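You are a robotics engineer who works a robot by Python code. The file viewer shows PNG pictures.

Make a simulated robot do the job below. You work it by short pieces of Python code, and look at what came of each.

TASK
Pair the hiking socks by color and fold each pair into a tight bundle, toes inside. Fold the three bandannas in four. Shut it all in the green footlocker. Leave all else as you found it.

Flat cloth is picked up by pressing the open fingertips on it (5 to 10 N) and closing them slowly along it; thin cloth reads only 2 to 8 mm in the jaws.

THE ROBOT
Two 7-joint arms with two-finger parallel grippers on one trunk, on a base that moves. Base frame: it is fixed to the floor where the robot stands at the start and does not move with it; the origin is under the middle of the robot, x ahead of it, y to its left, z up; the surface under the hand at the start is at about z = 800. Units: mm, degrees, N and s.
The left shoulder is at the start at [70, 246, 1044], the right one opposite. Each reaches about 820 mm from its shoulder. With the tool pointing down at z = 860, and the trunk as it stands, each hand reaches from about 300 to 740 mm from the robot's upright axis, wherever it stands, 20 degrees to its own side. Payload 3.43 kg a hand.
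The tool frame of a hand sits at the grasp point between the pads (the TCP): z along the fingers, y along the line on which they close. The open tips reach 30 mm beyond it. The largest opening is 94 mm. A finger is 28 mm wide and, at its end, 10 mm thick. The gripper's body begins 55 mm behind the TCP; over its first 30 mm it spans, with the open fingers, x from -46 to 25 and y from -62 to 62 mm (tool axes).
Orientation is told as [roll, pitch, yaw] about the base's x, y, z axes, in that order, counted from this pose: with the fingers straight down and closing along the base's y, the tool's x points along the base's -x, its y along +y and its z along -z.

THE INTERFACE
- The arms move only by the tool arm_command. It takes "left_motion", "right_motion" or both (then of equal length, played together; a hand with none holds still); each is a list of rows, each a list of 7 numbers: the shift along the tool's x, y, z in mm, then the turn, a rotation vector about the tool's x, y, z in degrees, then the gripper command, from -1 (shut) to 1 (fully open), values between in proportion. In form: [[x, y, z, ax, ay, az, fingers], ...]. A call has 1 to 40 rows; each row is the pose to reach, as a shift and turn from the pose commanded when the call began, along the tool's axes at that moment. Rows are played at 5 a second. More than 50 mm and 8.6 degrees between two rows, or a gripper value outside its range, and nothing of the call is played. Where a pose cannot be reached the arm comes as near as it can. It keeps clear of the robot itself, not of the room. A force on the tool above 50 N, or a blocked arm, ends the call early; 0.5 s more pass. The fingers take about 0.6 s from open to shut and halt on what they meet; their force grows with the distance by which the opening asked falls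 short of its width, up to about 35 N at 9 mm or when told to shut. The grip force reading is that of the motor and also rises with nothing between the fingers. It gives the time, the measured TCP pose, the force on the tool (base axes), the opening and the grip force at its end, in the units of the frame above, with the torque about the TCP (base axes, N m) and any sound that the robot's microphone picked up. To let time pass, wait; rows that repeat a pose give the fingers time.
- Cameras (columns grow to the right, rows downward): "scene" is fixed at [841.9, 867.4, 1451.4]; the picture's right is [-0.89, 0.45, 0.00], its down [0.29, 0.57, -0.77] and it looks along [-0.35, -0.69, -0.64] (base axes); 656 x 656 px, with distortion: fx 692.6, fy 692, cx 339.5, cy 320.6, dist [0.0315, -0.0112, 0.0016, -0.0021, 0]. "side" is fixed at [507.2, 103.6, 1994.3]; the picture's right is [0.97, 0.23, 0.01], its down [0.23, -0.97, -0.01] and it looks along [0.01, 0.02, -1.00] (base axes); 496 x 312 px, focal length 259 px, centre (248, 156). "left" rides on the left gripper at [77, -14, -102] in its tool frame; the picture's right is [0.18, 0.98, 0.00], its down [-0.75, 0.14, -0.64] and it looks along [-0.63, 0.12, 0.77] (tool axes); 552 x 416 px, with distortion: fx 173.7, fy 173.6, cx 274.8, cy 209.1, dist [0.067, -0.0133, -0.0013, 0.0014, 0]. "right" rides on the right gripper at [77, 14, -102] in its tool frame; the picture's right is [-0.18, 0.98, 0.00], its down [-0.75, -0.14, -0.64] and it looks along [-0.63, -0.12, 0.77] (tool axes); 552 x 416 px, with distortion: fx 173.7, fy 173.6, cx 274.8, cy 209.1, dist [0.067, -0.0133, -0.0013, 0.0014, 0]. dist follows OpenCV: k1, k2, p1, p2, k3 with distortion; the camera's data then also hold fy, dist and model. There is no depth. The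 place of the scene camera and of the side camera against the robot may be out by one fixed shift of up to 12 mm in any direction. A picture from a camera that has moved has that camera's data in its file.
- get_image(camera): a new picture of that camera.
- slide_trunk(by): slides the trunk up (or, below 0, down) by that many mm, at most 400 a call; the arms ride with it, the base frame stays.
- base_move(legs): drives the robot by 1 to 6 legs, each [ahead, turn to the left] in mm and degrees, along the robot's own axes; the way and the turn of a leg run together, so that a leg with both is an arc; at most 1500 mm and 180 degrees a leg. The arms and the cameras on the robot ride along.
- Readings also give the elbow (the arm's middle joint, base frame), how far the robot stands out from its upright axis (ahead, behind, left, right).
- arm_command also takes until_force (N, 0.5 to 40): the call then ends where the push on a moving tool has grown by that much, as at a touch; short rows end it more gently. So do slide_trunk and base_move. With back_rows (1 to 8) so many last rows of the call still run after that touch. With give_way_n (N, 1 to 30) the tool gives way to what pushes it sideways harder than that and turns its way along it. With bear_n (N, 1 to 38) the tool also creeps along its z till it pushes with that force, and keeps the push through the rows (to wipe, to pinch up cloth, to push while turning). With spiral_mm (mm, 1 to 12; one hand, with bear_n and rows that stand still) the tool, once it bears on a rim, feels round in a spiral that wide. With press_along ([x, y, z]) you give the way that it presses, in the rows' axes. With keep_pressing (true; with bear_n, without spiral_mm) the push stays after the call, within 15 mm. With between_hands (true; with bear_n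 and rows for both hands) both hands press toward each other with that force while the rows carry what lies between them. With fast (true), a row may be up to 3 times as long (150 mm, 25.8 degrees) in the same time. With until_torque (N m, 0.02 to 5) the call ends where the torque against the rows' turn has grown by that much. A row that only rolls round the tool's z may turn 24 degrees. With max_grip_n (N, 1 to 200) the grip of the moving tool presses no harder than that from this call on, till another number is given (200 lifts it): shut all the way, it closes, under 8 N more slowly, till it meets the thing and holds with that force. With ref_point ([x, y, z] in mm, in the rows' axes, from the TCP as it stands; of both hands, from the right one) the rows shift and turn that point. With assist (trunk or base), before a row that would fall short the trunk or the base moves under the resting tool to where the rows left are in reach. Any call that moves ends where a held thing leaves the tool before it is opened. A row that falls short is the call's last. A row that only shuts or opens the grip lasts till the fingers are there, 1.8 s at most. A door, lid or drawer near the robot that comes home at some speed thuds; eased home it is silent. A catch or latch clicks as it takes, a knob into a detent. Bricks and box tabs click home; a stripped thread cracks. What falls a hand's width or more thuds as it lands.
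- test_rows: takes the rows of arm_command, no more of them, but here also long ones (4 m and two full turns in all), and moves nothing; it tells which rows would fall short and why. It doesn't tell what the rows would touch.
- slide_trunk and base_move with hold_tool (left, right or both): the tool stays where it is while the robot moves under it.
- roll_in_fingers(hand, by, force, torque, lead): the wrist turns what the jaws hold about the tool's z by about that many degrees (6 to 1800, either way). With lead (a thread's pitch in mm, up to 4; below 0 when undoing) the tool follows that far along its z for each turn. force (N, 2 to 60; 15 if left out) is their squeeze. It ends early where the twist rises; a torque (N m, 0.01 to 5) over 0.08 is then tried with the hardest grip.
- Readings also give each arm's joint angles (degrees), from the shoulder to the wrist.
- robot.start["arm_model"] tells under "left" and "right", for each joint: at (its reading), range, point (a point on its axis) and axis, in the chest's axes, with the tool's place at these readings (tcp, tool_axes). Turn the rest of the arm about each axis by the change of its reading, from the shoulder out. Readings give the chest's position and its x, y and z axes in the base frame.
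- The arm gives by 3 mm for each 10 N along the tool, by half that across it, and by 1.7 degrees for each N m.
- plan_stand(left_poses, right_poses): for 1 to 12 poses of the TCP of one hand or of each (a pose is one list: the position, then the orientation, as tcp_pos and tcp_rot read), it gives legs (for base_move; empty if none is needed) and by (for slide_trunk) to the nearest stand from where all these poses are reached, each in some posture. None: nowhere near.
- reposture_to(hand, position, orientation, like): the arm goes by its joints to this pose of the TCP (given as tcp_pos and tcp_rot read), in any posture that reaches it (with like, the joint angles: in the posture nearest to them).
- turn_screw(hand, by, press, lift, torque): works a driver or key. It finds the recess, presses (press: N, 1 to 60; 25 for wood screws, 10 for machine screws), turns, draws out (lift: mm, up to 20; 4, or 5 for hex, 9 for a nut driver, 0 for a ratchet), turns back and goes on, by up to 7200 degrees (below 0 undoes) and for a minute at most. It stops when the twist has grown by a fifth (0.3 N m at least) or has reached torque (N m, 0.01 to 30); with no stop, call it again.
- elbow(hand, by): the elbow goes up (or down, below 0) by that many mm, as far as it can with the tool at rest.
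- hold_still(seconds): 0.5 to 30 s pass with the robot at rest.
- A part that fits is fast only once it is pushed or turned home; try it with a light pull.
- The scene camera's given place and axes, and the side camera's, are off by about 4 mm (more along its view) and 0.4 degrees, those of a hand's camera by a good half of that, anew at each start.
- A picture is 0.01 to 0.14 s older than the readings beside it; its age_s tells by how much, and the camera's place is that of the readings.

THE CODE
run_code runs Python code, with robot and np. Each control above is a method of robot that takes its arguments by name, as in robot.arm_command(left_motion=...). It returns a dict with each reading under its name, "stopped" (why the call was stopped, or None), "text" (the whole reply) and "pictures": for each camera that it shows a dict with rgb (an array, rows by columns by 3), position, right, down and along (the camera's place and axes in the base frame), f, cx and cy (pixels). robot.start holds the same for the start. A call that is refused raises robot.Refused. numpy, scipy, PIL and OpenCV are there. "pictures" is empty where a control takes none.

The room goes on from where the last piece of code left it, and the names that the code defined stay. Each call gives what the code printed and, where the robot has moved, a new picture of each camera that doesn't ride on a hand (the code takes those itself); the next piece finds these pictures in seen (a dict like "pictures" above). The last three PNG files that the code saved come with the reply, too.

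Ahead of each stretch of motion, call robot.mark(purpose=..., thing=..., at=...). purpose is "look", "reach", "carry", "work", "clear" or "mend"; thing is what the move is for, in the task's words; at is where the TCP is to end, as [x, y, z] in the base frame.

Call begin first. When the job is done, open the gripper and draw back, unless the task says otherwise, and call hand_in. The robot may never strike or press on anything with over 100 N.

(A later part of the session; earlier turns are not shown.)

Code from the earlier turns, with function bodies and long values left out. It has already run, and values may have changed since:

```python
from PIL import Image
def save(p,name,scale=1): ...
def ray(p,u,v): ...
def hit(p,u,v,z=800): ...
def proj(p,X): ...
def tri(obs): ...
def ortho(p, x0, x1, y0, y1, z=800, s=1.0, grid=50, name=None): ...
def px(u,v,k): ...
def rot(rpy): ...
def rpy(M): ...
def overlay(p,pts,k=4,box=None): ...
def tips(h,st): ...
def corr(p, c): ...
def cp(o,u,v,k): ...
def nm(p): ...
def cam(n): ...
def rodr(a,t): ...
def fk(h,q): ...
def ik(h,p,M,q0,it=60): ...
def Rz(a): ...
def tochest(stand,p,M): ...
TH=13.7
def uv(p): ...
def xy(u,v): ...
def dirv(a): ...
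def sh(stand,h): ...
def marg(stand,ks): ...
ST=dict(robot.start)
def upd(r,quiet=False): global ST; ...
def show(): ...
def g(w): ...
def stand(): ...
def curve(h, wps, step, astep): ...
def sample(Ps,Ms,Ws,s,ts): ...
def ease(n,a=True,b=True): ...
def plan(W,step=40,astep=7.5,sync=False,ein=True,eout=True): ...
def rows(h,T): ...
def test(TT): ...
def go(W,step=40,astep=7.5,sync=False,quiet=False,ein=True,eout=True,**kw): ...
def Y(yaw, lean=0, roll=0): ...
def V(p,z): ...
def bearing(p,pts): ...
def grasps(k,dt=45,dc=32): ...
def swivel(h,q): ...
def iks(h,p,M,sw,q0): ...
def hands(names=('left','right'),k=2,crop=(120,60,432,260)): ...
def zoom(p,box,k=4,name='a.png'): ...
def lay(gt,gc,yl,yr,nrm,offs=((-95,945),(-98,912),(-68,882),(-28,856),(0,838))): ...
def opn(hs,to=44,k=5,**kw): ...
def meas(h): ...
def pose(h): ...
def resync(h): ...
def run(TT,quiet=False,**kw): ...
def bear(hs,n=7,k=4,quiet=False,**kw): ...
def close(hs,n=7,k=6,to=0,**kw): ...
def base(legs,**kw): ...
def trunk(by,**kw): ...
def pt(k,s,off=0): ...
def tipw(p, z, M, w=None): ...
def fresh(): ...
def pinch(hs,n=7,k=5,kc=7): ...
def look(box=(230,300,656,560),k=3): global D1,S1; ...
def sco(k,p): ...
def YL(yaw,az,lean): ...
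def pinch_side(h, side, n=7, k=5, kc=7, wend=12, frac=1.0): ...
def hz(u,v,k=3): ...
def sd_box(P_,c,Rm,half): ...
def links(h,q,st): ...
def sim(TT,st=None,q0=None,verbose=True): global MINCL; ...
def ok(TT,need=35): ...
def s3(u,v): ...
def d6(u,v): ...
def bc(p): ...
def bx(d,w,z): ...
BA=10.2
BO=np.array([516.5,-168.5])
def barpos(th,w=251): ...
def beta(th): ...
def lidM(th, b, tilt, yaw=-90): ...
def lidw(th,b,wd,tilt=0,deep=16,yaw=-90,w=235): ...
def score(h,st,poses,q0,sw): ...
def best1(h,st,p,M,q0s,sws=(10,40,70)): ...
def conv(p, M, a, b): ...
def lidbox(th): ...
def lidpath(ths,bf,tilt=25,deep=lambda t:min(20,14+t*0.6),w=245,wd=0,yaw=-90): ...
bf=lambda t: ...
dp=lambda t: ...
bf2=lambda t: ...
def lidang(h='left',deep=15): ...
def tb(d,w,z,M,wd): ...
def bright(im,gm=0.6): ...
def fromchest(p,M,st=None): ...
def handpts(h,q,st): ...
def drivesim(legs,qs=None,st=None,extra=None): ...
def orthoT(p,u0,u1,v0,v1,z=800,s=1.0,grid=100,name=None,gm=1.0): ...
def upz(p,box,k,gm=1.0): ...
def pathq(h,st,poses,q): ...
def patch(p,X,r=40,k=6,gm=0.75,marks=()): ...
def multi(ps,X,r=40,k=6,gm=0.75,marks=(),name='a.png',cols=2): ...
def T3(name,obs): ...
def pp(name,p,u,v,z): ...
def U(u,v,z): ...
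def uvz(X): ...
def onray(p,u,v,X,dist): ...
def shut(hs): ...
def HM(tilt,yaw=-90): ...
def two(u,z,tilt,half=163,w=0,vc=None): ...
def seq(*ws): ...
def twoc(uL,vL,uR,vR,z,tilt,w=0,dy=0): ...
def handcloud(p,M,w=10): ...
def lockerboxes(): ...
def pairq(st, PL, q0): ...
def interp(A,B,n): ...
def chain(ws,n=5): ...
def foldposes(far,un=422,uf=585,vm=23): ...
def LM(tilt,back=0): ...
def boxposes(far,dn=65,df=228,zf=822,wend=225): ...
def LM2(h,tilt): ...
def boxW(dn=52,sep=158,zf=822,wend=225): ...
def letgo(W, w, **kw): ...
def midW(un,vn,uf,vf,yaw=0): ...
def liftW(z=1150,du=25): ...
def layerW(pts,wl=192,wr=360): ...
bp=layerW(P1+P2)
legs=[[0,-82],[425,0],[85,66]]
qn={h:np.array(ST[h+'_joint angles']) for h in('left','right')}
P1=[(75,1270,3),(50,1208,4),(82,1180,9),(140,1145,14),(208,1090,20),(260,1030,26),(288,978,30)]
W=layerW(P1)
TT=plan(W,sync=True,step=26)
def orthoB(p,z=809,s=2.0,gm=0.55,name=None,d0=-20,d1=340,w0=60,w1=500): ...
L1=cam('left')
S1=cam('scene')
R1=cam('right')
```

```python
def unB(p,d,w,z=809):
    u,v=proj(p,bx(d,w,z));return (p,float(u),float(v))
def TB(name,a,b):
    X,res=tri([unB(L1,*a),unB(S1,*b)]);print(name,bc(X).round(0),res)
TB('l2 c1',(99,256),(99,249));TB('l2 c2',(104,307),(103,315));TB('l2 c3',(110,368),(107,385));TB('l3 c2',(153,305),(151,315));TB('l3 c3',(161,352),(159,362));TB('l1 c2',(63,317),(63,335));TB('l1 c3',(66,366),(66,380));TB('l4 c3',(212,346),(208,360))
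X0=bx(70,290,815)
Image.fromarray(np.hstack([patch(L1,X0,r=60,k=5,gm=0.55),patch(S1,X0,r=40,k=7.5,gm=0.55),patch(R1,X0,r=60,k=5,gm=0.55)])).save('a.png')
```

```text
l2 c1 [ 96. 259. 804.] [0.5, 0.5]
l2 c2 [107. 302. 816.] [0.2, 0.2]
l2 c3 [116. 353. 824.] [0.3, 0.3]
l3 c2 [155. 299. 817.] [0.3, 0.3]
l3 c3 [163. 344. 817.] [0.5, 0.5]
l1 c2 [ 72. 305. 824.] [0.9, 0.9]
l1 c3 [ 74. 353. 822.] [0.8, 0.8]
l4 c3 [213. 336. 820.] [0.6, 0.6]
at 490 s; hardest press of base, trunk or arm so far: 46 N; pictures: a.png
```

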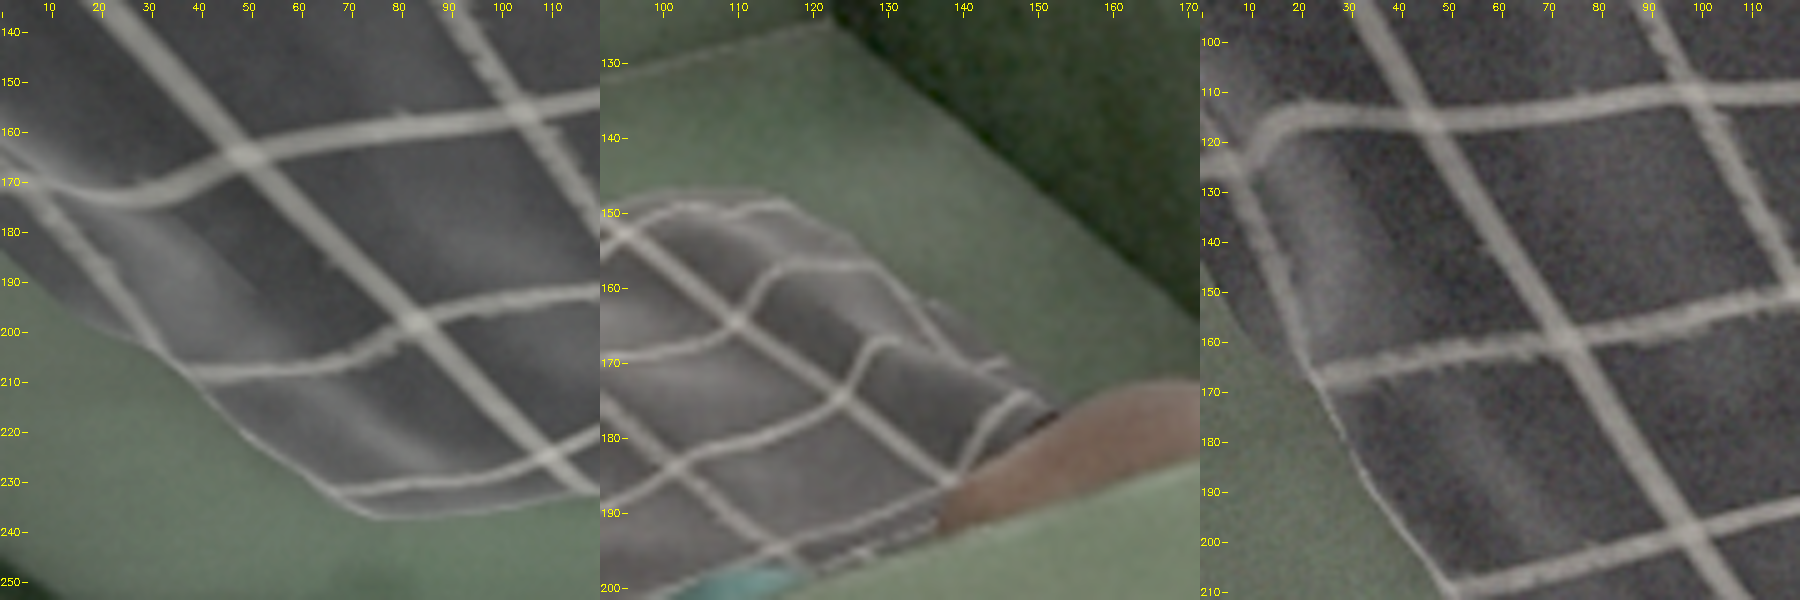

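```python
W=layerW([(296,1015,28),(288,1050,26)]);TT=plan(W,sync=True,step=18)
qn={h:np.array(ST[h+'_joint angles']) for h in('left','right')}
print(pairq(stand(),{h:list(zip(T[0],T[1])) for h,T in TT.items()},qn)[:4])
if ok(TT):
    run(TT)
    L1=cam('left');S1=cam('scene');D1=cam('side');R1=cam('right')
    Image.fromarray(np.hstack([orthoB(L1,s=1.6),orthoB(S1,s=1.6)])).save('a.png')
    Image.fromarray(bright(zoom(S1,(0,20,260,290),4,None),0.55)).save('z.png')
```

```text
(0.5, 40, 83, (27, 'left', 'lid'))
left n 6 maxerr 0.3 qend [128.  26.  49. 102. -69. -63.   9.] qmin [122.  23.  45. 102. -86. -63.   9.] qmax [128.  26.  49. 104. -69. -56.  19.] clear lid 95 elbow end [ 552.  -54. 1373.]
right n 6 maxerr 0.5 qend [101.  38.  78.  90.  88.  59. -74.] qmin [ 94.  37.  76.  89.  82.  48. -74.] qmax [101.  38.  78.  91.  88.  59. -69.] clear postR 75 elbow end [ 552. -808. 1264.]
TEST every row is in reach
t 494.8 stopped: None base [247.8, -403.2, -1.3] chest [248.9, -400.1, 1223.0]
  left [820.3, -306.2, 1076.9] [26.0, -4.3, -82.0] F [0.1, 0.9, -0.8] w 6.1 gf 35.2 q [128.1, 25.8, 49.2, 102.4, -69.2, -62.6, 8.7] el [551.0, -55.0, 1375.0]
  right [854.3, -485.7, 1083.1] [28.1, 21.3, -68.6] F [-0.1, 0.8, -0.1] w 2.2 gf 14.3 q [101.2, 37.8, 77.8, 89.6, 87.9, 58.9, -74.5] el [552.0, -808.0, 1265.0]
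  > left joints allow a turn about the tool's z of: [180.0, -220.0]
  > right joints allow a turn about the tool's z of: [250.0, -90.0]
  > hardest press of base, trunk or arm so far: 46 N
  > stops so far: 1
at 495 s; hardest press of base, trunk or arm so far: 46 N; pictures: scene, side, a.png, z.png
```

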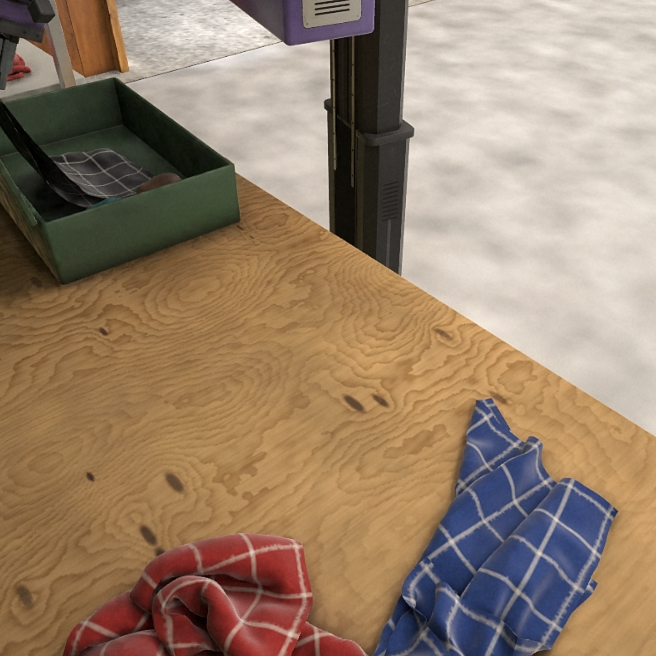

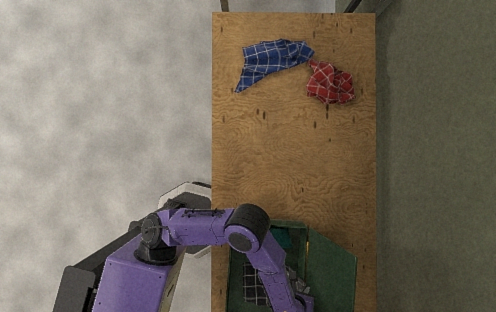

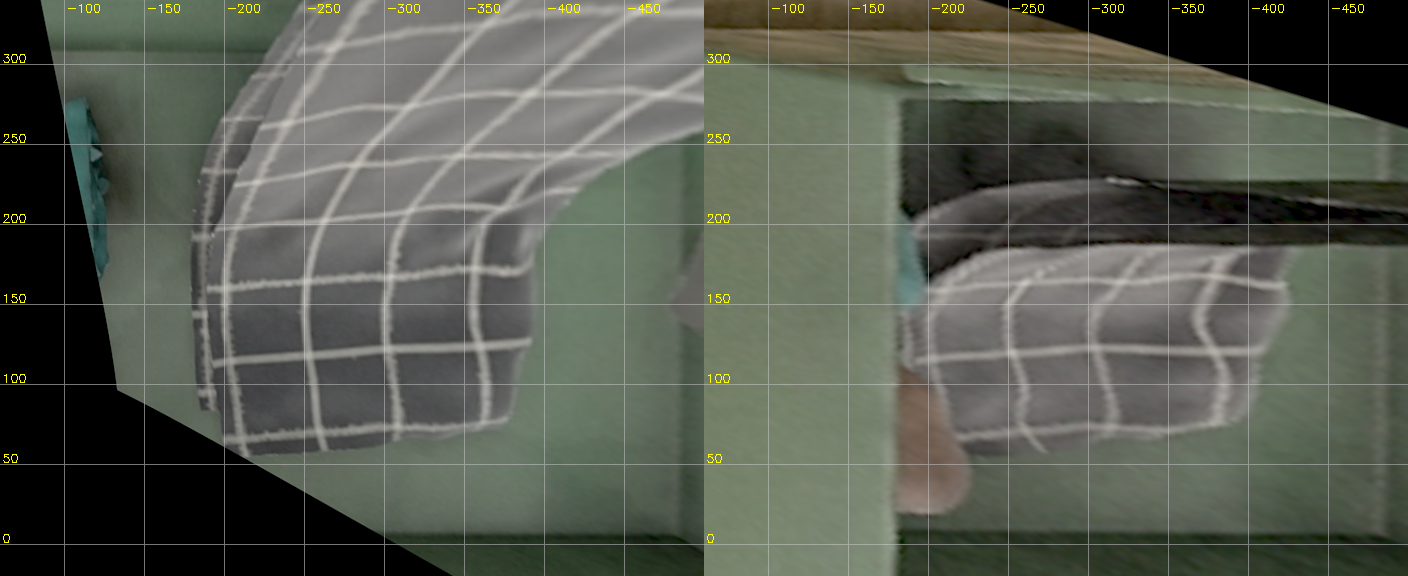

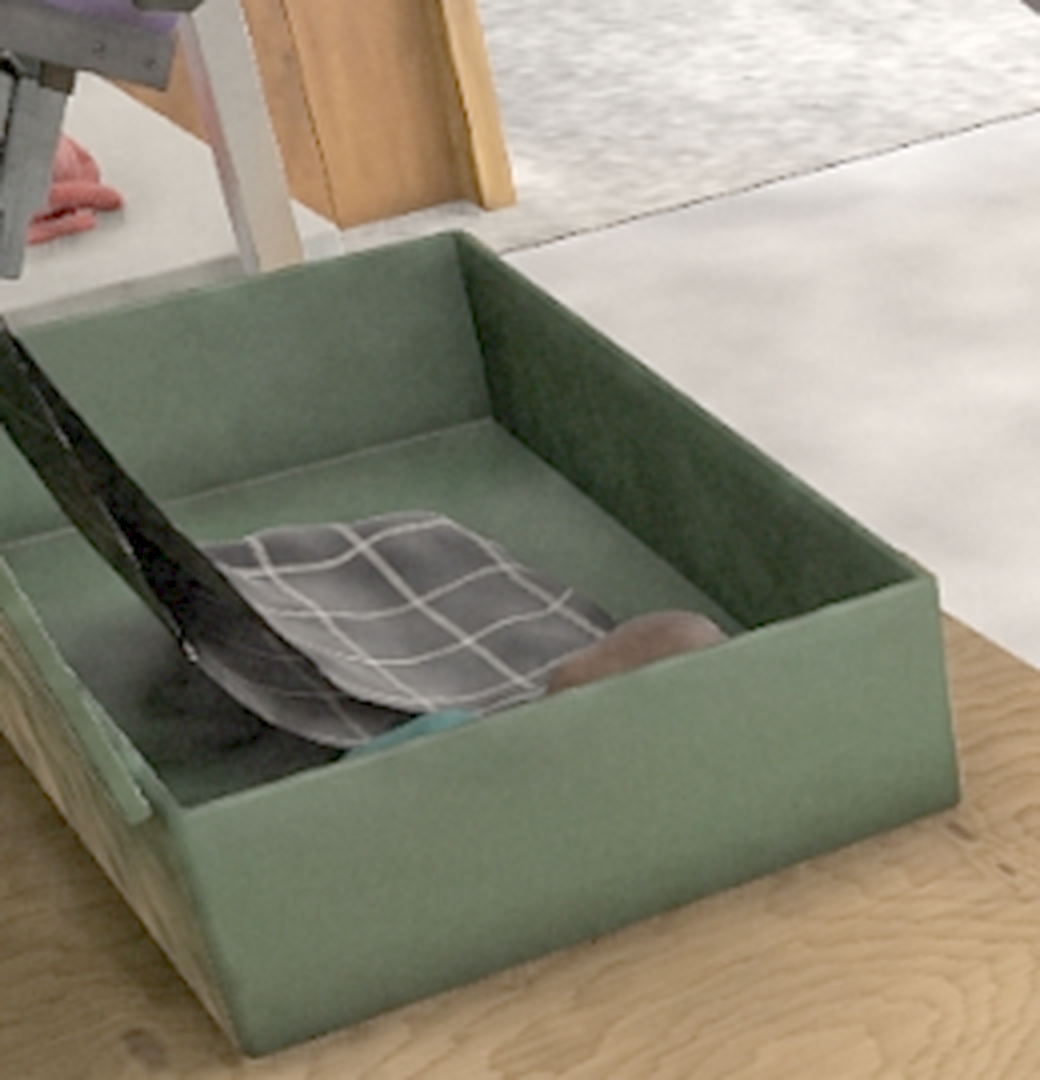

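```python
W=layerW([(287,985,26),(258,928,22),(198,897,17),(138,866,12),(100,836,9)],wl=202,wr=367)
TT=plan(W,sync=True,step=24)
qn={h:np.array(ST[h+'_joint angles']) for h in('left','right')}
print(pairq(stand(),{h:list(zip(T[0],T[1])) for h,T in TT.items()},qn)[:4])
if ok(TT,25):
    robot.mark(purpose='work',thing='black bandanna (second fold, in the footlocker)',at=list(W['right'][-1][0]))
    run(TT)
    L1=cam('left');S1=cam('scene');D1=cam('side');R1=cam('right')
    Image.fromarray(np.hstack([bright(L1['rgb'],0.6),bright(R1['rgb'],0.6)])).save('b.png')
    Image.fromarray(np.hstack([orthoB(L1,z=820,s=1.6),orthoB(S1,z=820,s=1.6)])).save('a.png')
    Image.fromarray(bright(zoom(S1,(0,20,260,290),4,None),0.55)).save('z.png')
```

```text
(0.4, 28, 80, (15, 'left', 'front'))
left n 15 maxerr 0.4 qend [109.  15.  42. 116. -93. -49.  38.] qmin [109.  15.  42. 101. -93. -61.  10.] qmax [127.  25.  49. 116. -71. -49.  38.] clear locker 30 elbow end [ 602. -104. 1294.]
right n 15 maxerr 0.4 qend [ 86.  51.  63. 113.  74.  46. -57.] qmin [ 86.  38.  63.  89.  74.  46. -74.] qmax [100.  51.  77. 113.  88.  58. -57.] clear locker 25 elbow end [ 510. -861. 1197.]
TEST every row is in reach
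t 501.6 stopped: None base [247.8, -403.2, -1.3] chest [248.9, -400.2, 1222.3]
  left [645.3, -347.7, 865.6] [8.9, -5.1, -80.5] F [0.9, 1.7, -1.0] w 6.1 gf 35.4 q [109.1, 15.6, 41.5, 116.6, -92.8, -48.9, 38.1] el [601.0, -103.0, 1294.0]
  right [678.1, -524.9, 870.7] [9.8, 23.7, -75.8] F [0.7, 0.1, 0.7] w 2.2 gf 14.8 q [86.1, 51.0, 63.6, 112.5, 74.3, 46.6, -57.2] el [509.0, -861.0, 1195.0]
  > left joints allow a turn about the tool's z of: [210.0, -130.0]
  > right joints allow a turn about the tool's z of: [240.0, -110.0]
  > hardest press of base, trunk or arm so far: 46 N
  > stops so far: 1
at 502 s; hardest press of base, trunk or arm so far: 46 N; pictures: scene, side, b.png, a.png, z.png
```

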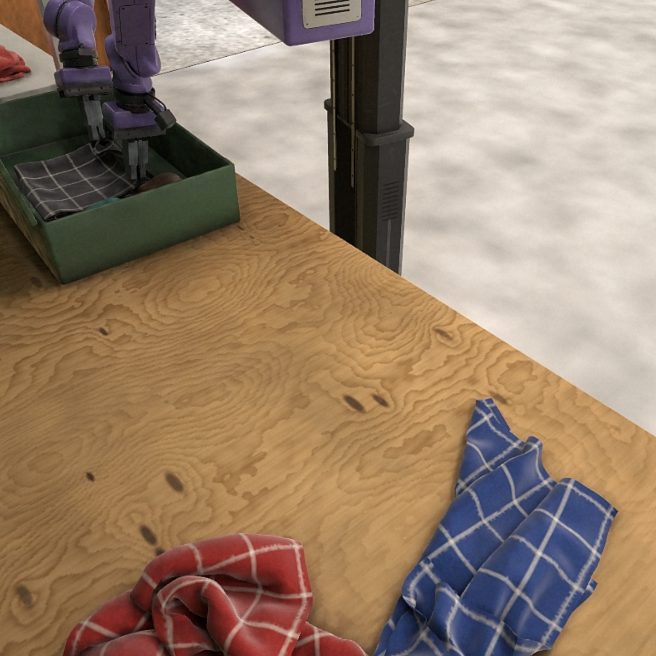

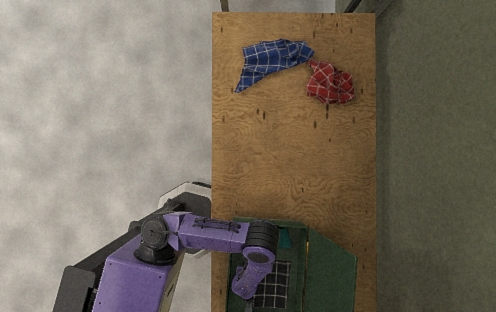

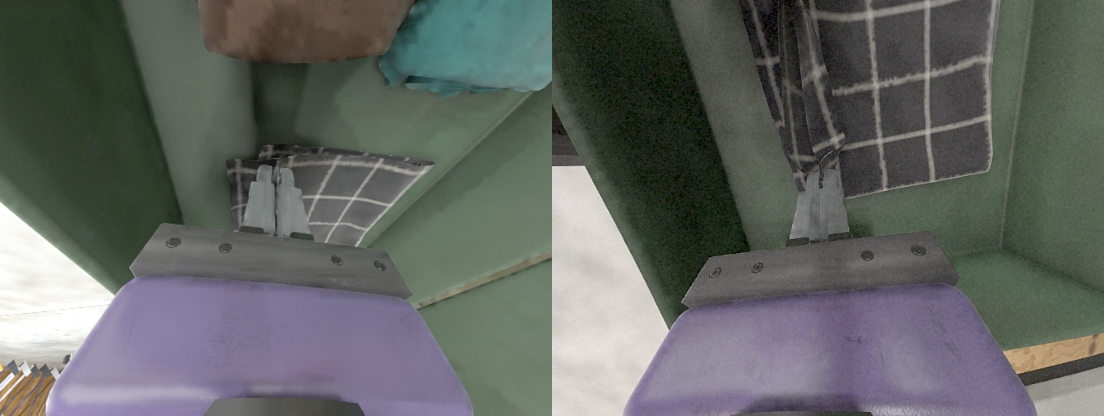

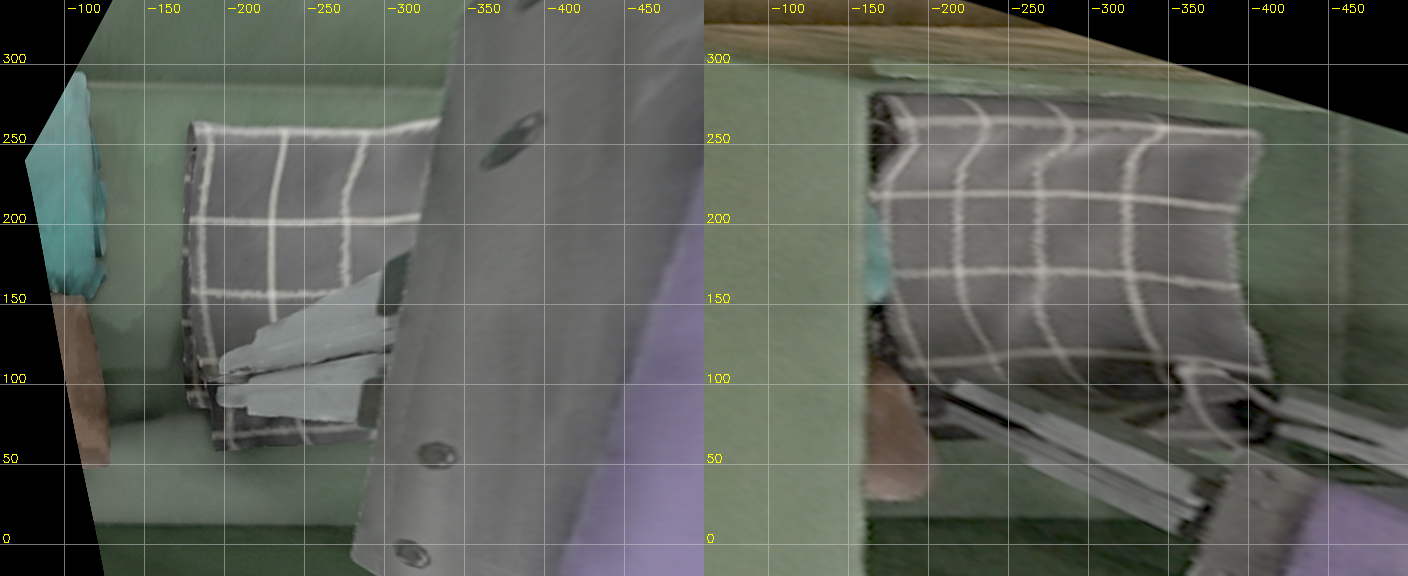

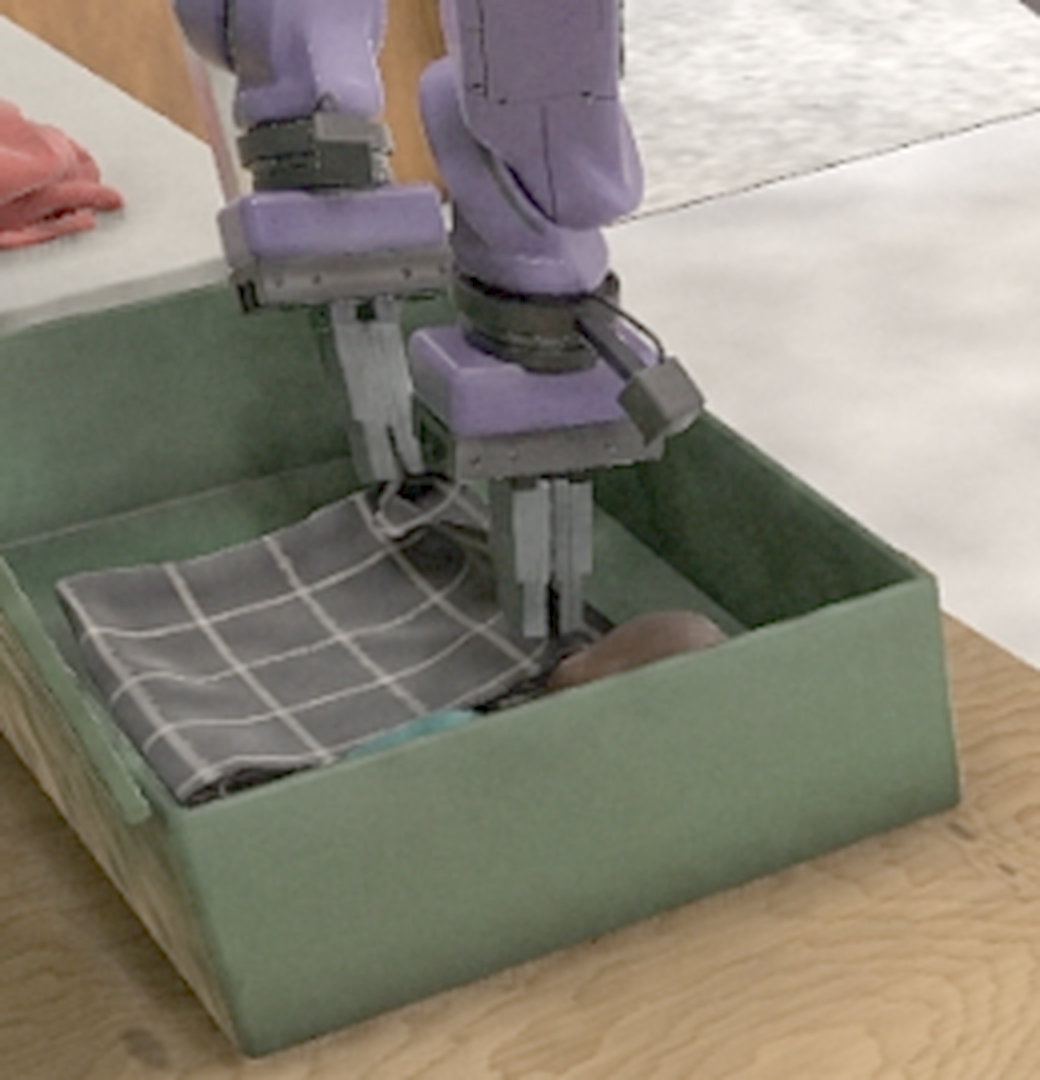

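```python
A=layerW([(95,840,10)],wl=202,wr=370);B=layerW([(84,842,10)],wl=202,wr=370)
TT=plan({'left':A['left'],'right':B['right']},sync=True,step=12)
qn={h:np.array(ST[h+'_joint angles']) for h in('left','right')}
print(pairq(stand(),{h:list(zip(T[0],T[1])) for h,T in TT.items()},qn)[:4])
run(TT,quiet=True)
A=layerW([(84,850,8),(72,866,5),(85,930,5),(140,1010,8)],wl=202,wr=370);B=layerW([(74,850,8),(64,864,5),(80,925,5),(140,1005,8)],wl=202,wr=370)
W={'left':[(p,M,26) for p,M,_ in A['left']],'right':[(p,M,26) for p,M,_ in B['right']]}
TT=letgo(W,26,sync=True,step=22)
r=pairq(stand(),{h:list(zip(T[0],T[1])) for h,T in TT.items()},qn);print(r[:4])
if r[3][0]>5 and ok(TT,15):
    robot.mark(purpose='clear',thing='black bandanna',at=list(W['right'][-1][0]))
    run(TT)
    L1=cam('left');S1=cam('scene');D1=cam('side');R1=cam('right')
    Image.fromarray(np.hstack([bright(L1['rgb'],0.6),bright(R1['rgb'],0.6)])).save('b.png')
    Image.fromarray(np.hstack([orthoB(R1,z=820,s=1.6),orthoB(S1,z=820,s=1.6)])).save('a.png')
    Image.fromarray(bright(zoom(S1,(0,20,260,290),4,None),0.55)).save('z.png')
```

```text
(0.1, 26, 80, (8, 'right', 'front'))
(0.4, 20, 82, (8, 'right', 'front'))
left n 12 maxerr 0.3 qend [129.  27.  52. 118. -56. -66.  16.] qmin [110.  15.  41. 118. -94. -66.  16.] qmax [129.  27.  52. 124. -56. -50.  41.] clear locker 33 elbow end [ 547.  -49. 1376.]
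right n 12 maxerr 0.4 qend [104.  52.  73. 112.  89.  69. -68.] qmin [ 87.  52.  62. 112.  71.  46. -68.] qmax [104.  57.  73. 122.  89.  69. -54.] clear locker 31 elbow end [ 505. -864. 1261.]
TEST every row is in reach
t 509.5 stopped: None base [247.8, -403.2, -1.3] chest [248.8, -400.0, 1223.0]
  left [685.6, -340.8, 1040.0] [8.0, -4.9, -80.4] F [-0.1, 0.6, 0.2] w 25.9 gf 0.0 q [128.2, 27.5, 53.0, 117.8, -55.9, -66.2, 16.6] el [548.0, -48.0, 1375.0]
  right [718.5, -520.4, 1040.5] [8.8, 23.8, -76.2] F [0.1, -0.1, -0.5] w 25.9 gf 0.0 q [104.1, 52.0, 72.3, 112.4, 89.3, 68.5, -67.9] el [505.0, -863.0, 1263.1]
  > left joints allow a turn about the tool's z of: [200.0, -220.0]
  > right joints allow a turn about the tool's z of: [240.0, -100.0]
  > hardest press of base, trunk or arm so far: 46 N
  > stops so far: 1
at 509 s; hardest press of base, trunk or arm so far: 46 N; pictures: scene, side, b.png, a.png, z.png
```

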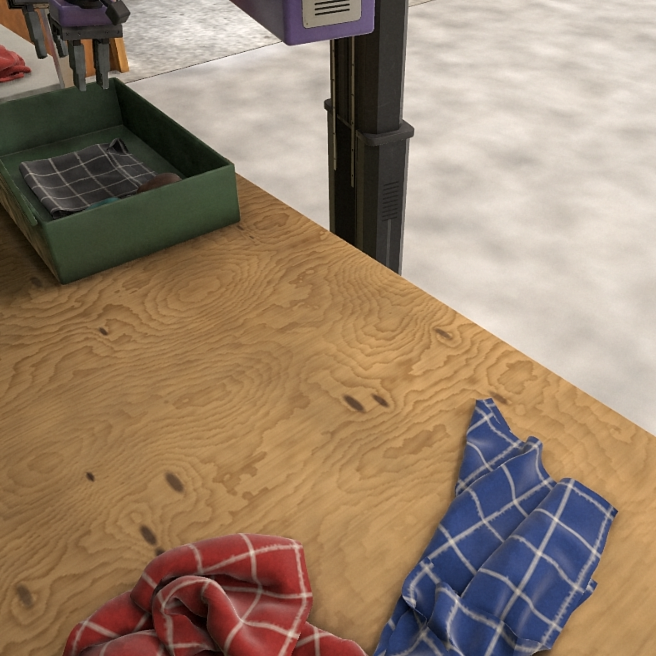

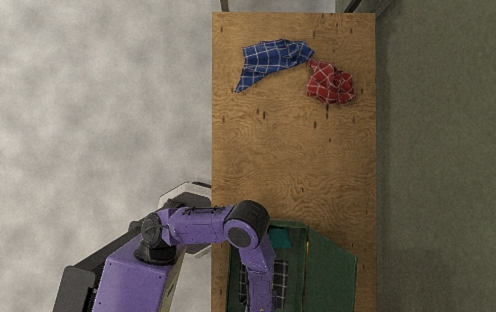

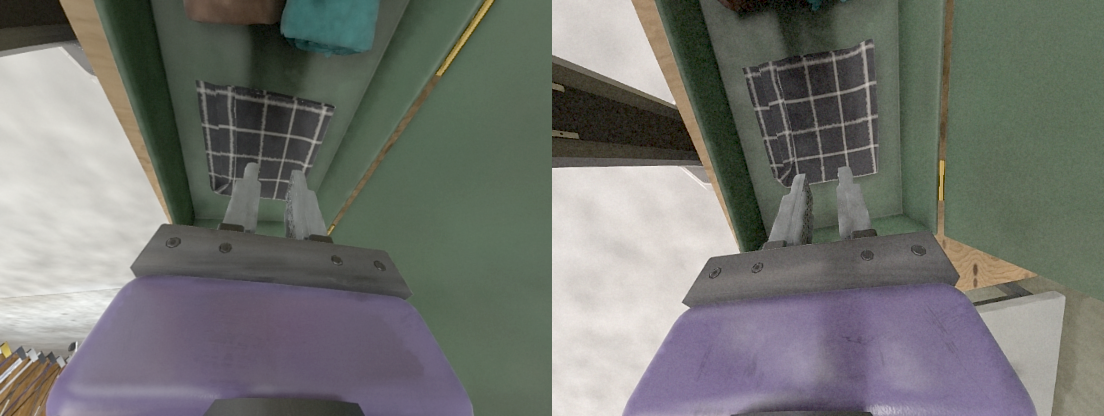

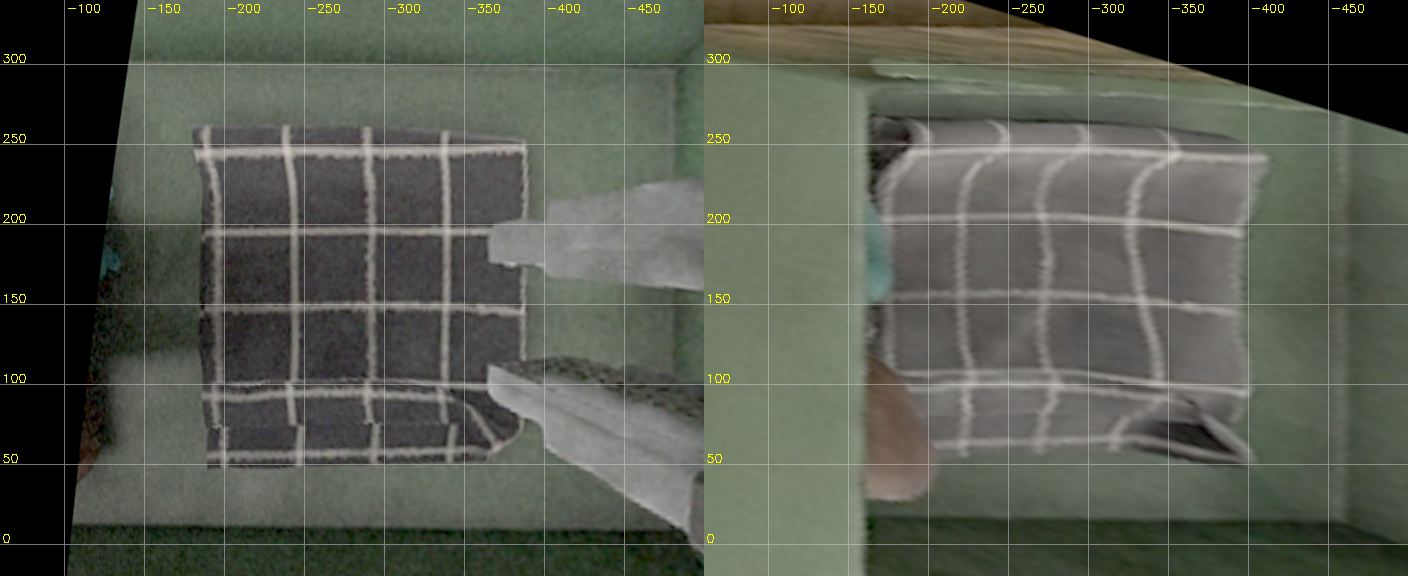

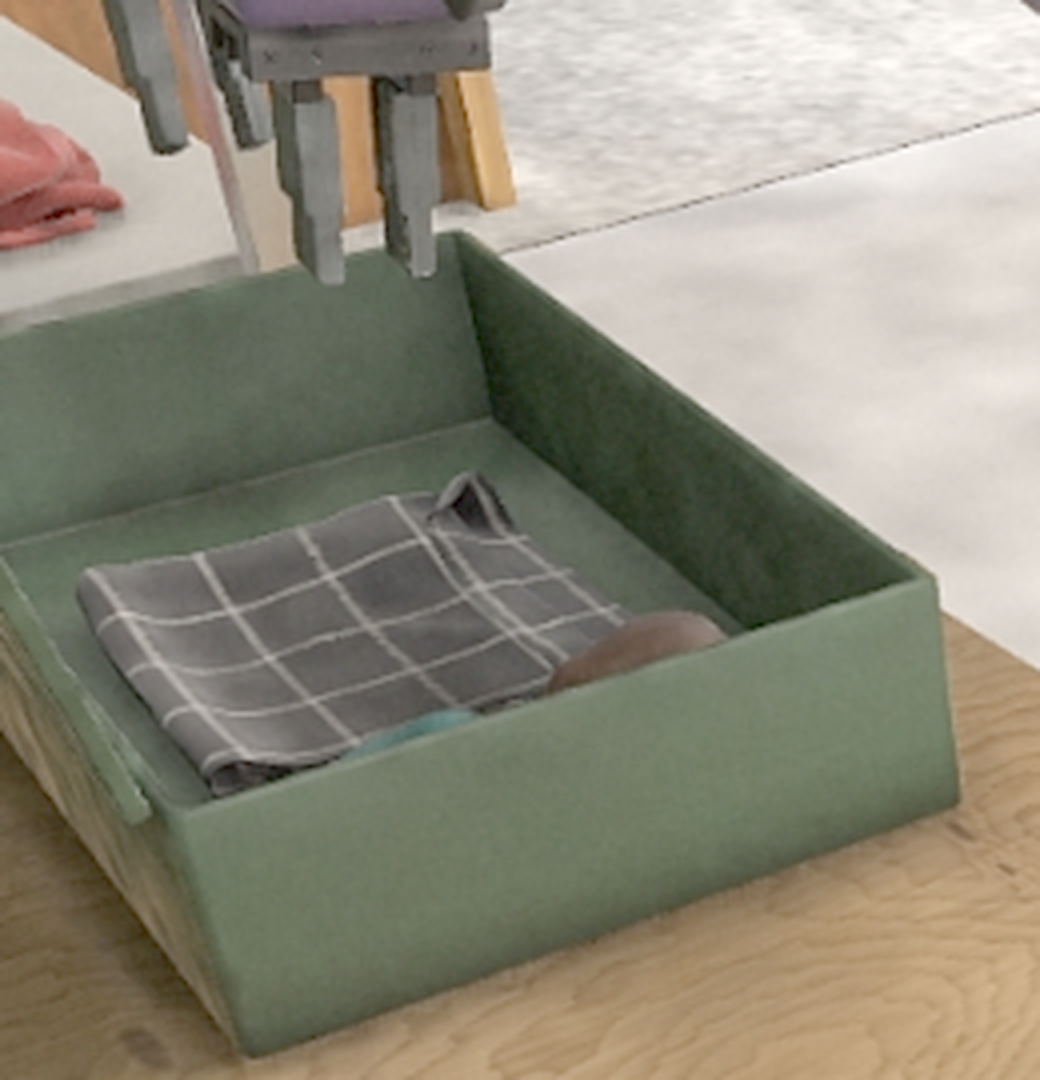

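```python
L1=cam('left');S1=cam('scene');R1=cam('right')
X0=bx(85,285,818)
Image.fromarray(np.hstack([patch(L1,X0,r=60,k=5.5,gm=0.55),patch(R1,X0,r=65,k=660/130,gm=0.55)[:660,:660]])).save('b.png')
Image.fromarray(np.hstack([orthoB(p,z=818,s=3,d0=30,d1=170,w0=160,w1=420) for p in(L1,R1)])).save('a.png')
Image.fromarray(orthoB(S1,z=818,s=3,d0=30,d1=170,w0=160,w1=420)).save('z.png')
```

```text
at 509 s; hardest press of base, trunk or arm so far: 46 N; pictures: b.png, a.png, z.png
```

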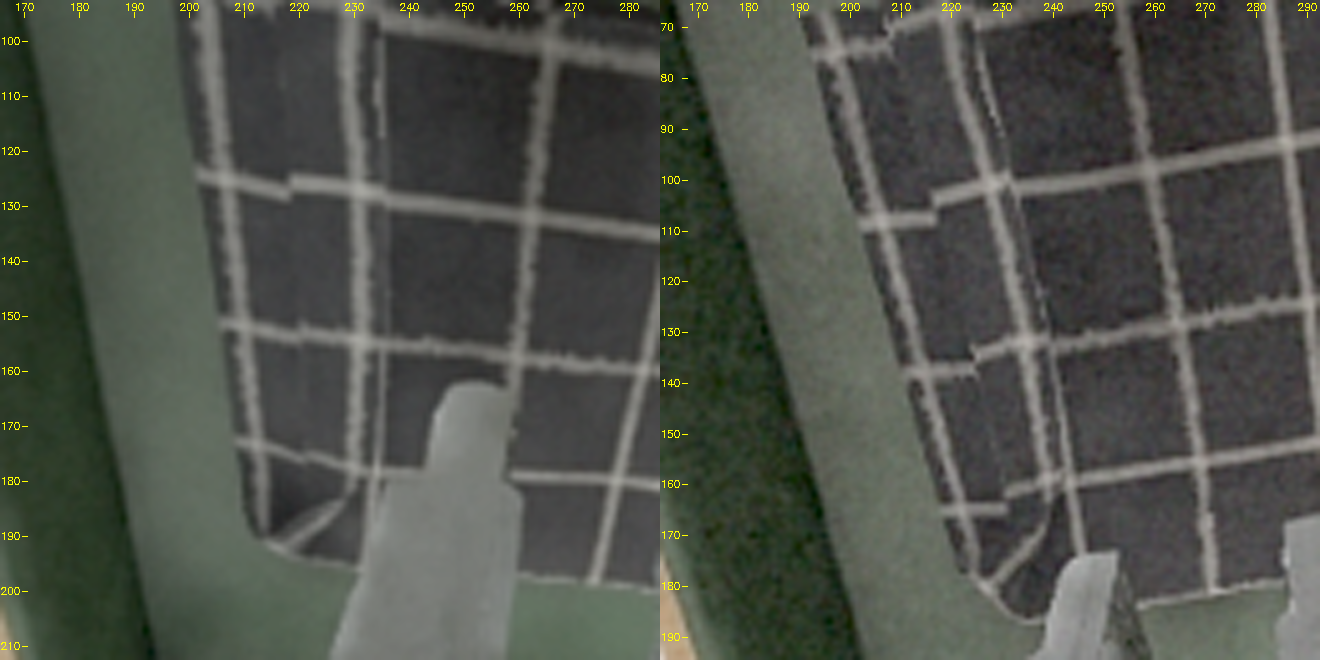

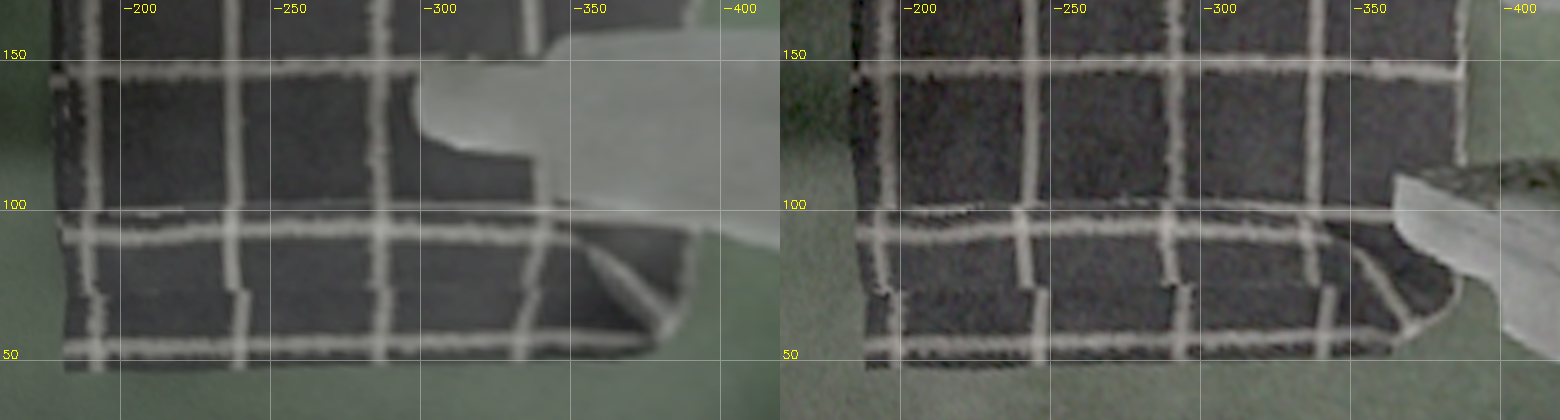

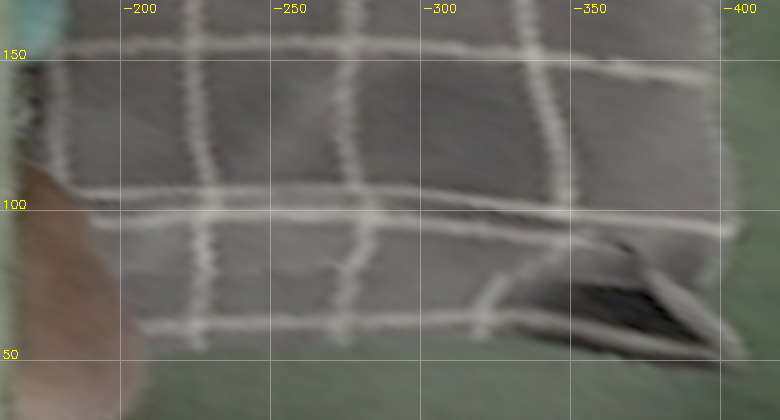

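```python
S1=cam('scene');D1=cam('side')
orthoT(S1,420,820,240,600,z=803,s=2.6,grid=50,name='a.png',gm=0.7)
orthoT(D1,420,1080,240,640,z=805,s=1.6,grid=50,name='b.png',gm=0.7)
Image.fromarray(bright(zoom(S1,(360,380,656,656),4,None),0.7)).save('z.png')
```

```text
at 509 s; hardest press of base, trunk or arm so far: 46 N; pictures: a.png, b.png, z.png
```

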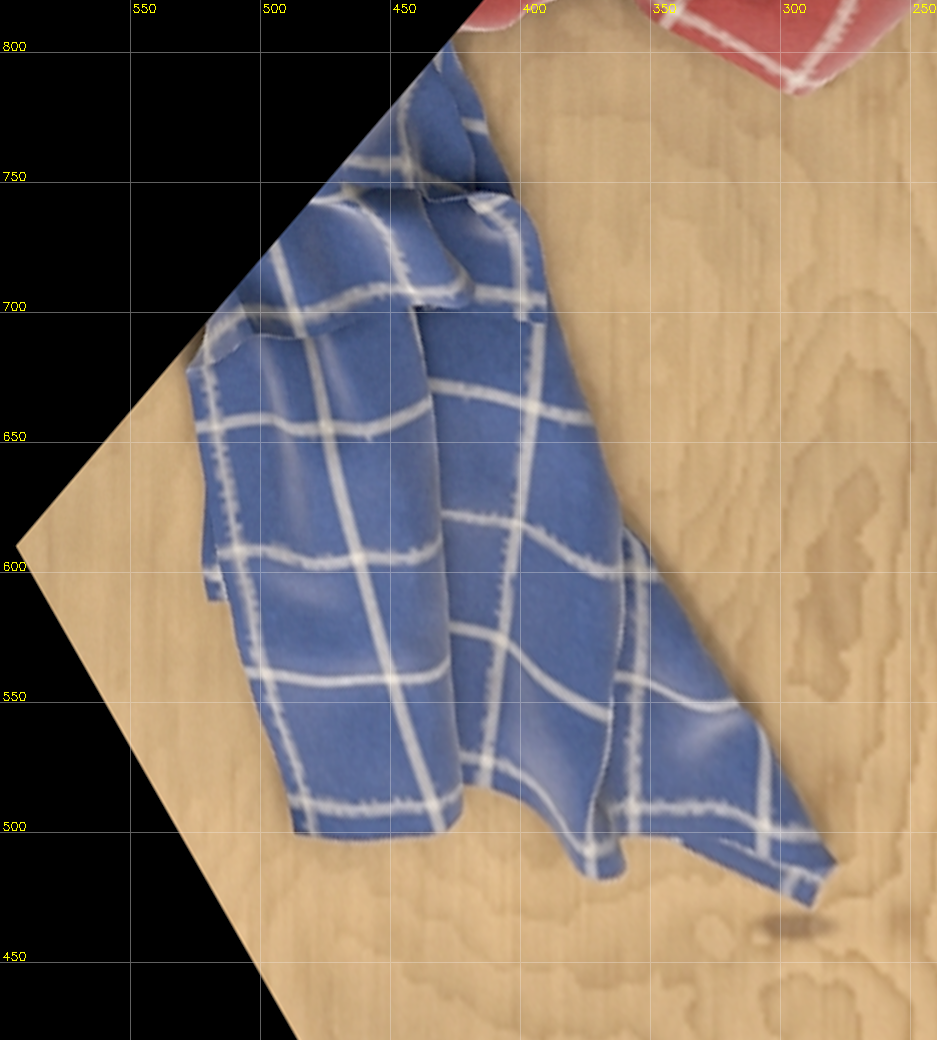

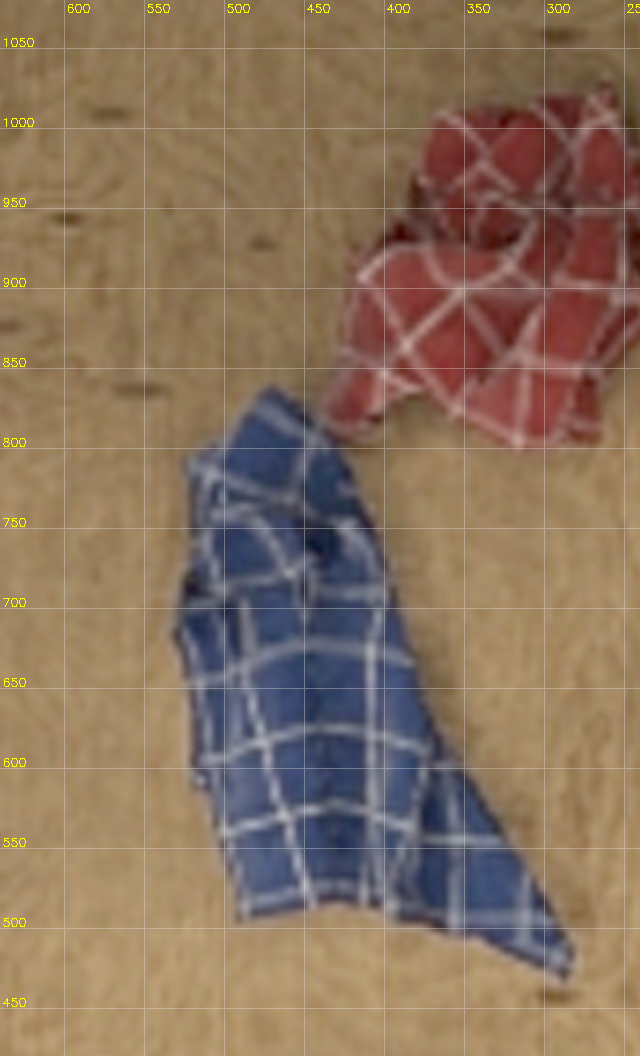

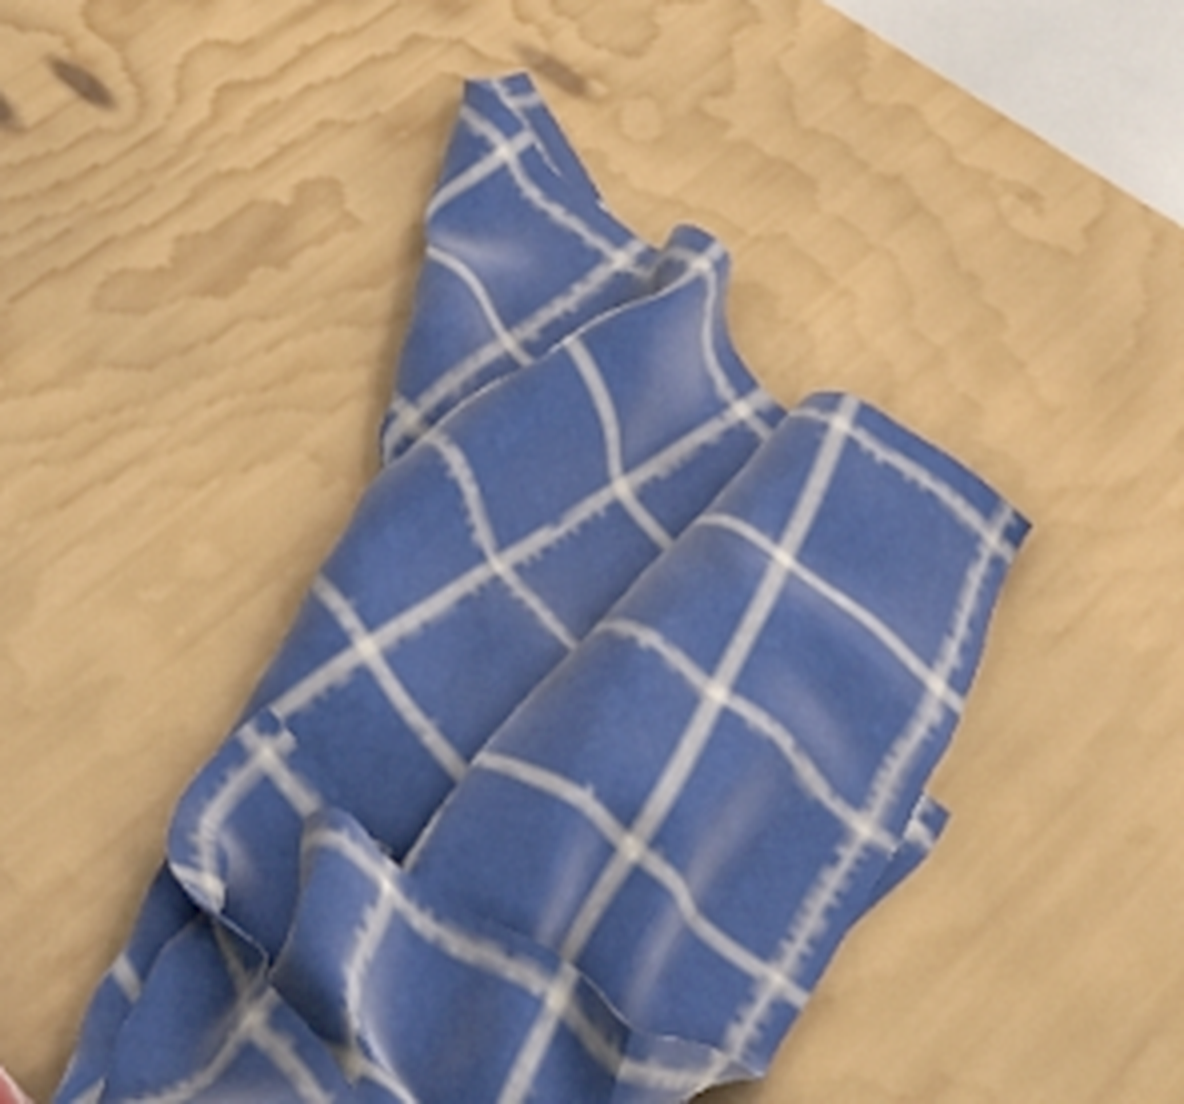

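```python
legs=[[-90,-66],[-455,0],[0,81]]
st=drivesim(legs)
robot.mark(purpose='reach',thing='blue bandanna',at=list(U(505,480,830)))
base(legs);print(uv(stand()),stand()[2]-TH)
```

```text
end 3 68 14 uv [19. 65.] [((87, 210, -389, -31), ('left', 'locker')), ((88, 245, -400, -4), ('right', 'locker')), ((98, 245, -400, -4), ('right', 'postR')), ((142, 245, -400, -4), ('left', 'lid')), ((150, 245, -400, -4), ('right', 'lid'))]
t 518.7 stopped: None base [13.1, 74.5, 11.4] chest [13.4, 74.0, 1223.0]
  left [426.8, 228.3, 1040.1] [8.0, -4.8, -67.7] F [0.1, 1.3, 0.4] w 25.9 gf 0.1 q [128.3, 27.5, 52.8, 117.7, -55.9, -66.0, 16.4] el [228.0, 484.0, 1375.0]
  right [497.9, 59.7, 1040.4] [8.8, 23.9, -63.4] F [0.6, 0.6, 0.2] w 25.9 gf 0.1 q [104.1, 52.1, 72.3, 112.5, 89.4, 68.4, -68.0] el [365.0, -321.0, 1263.0]
  > hardest press of base, trunk or arm so far: 46 N
  > stops so far: 1
[30.5 68.7] -2.3035469307942993
at 519 s; hardest press of base, trunk or arm so far: 46 N; pictures: scene, side
```

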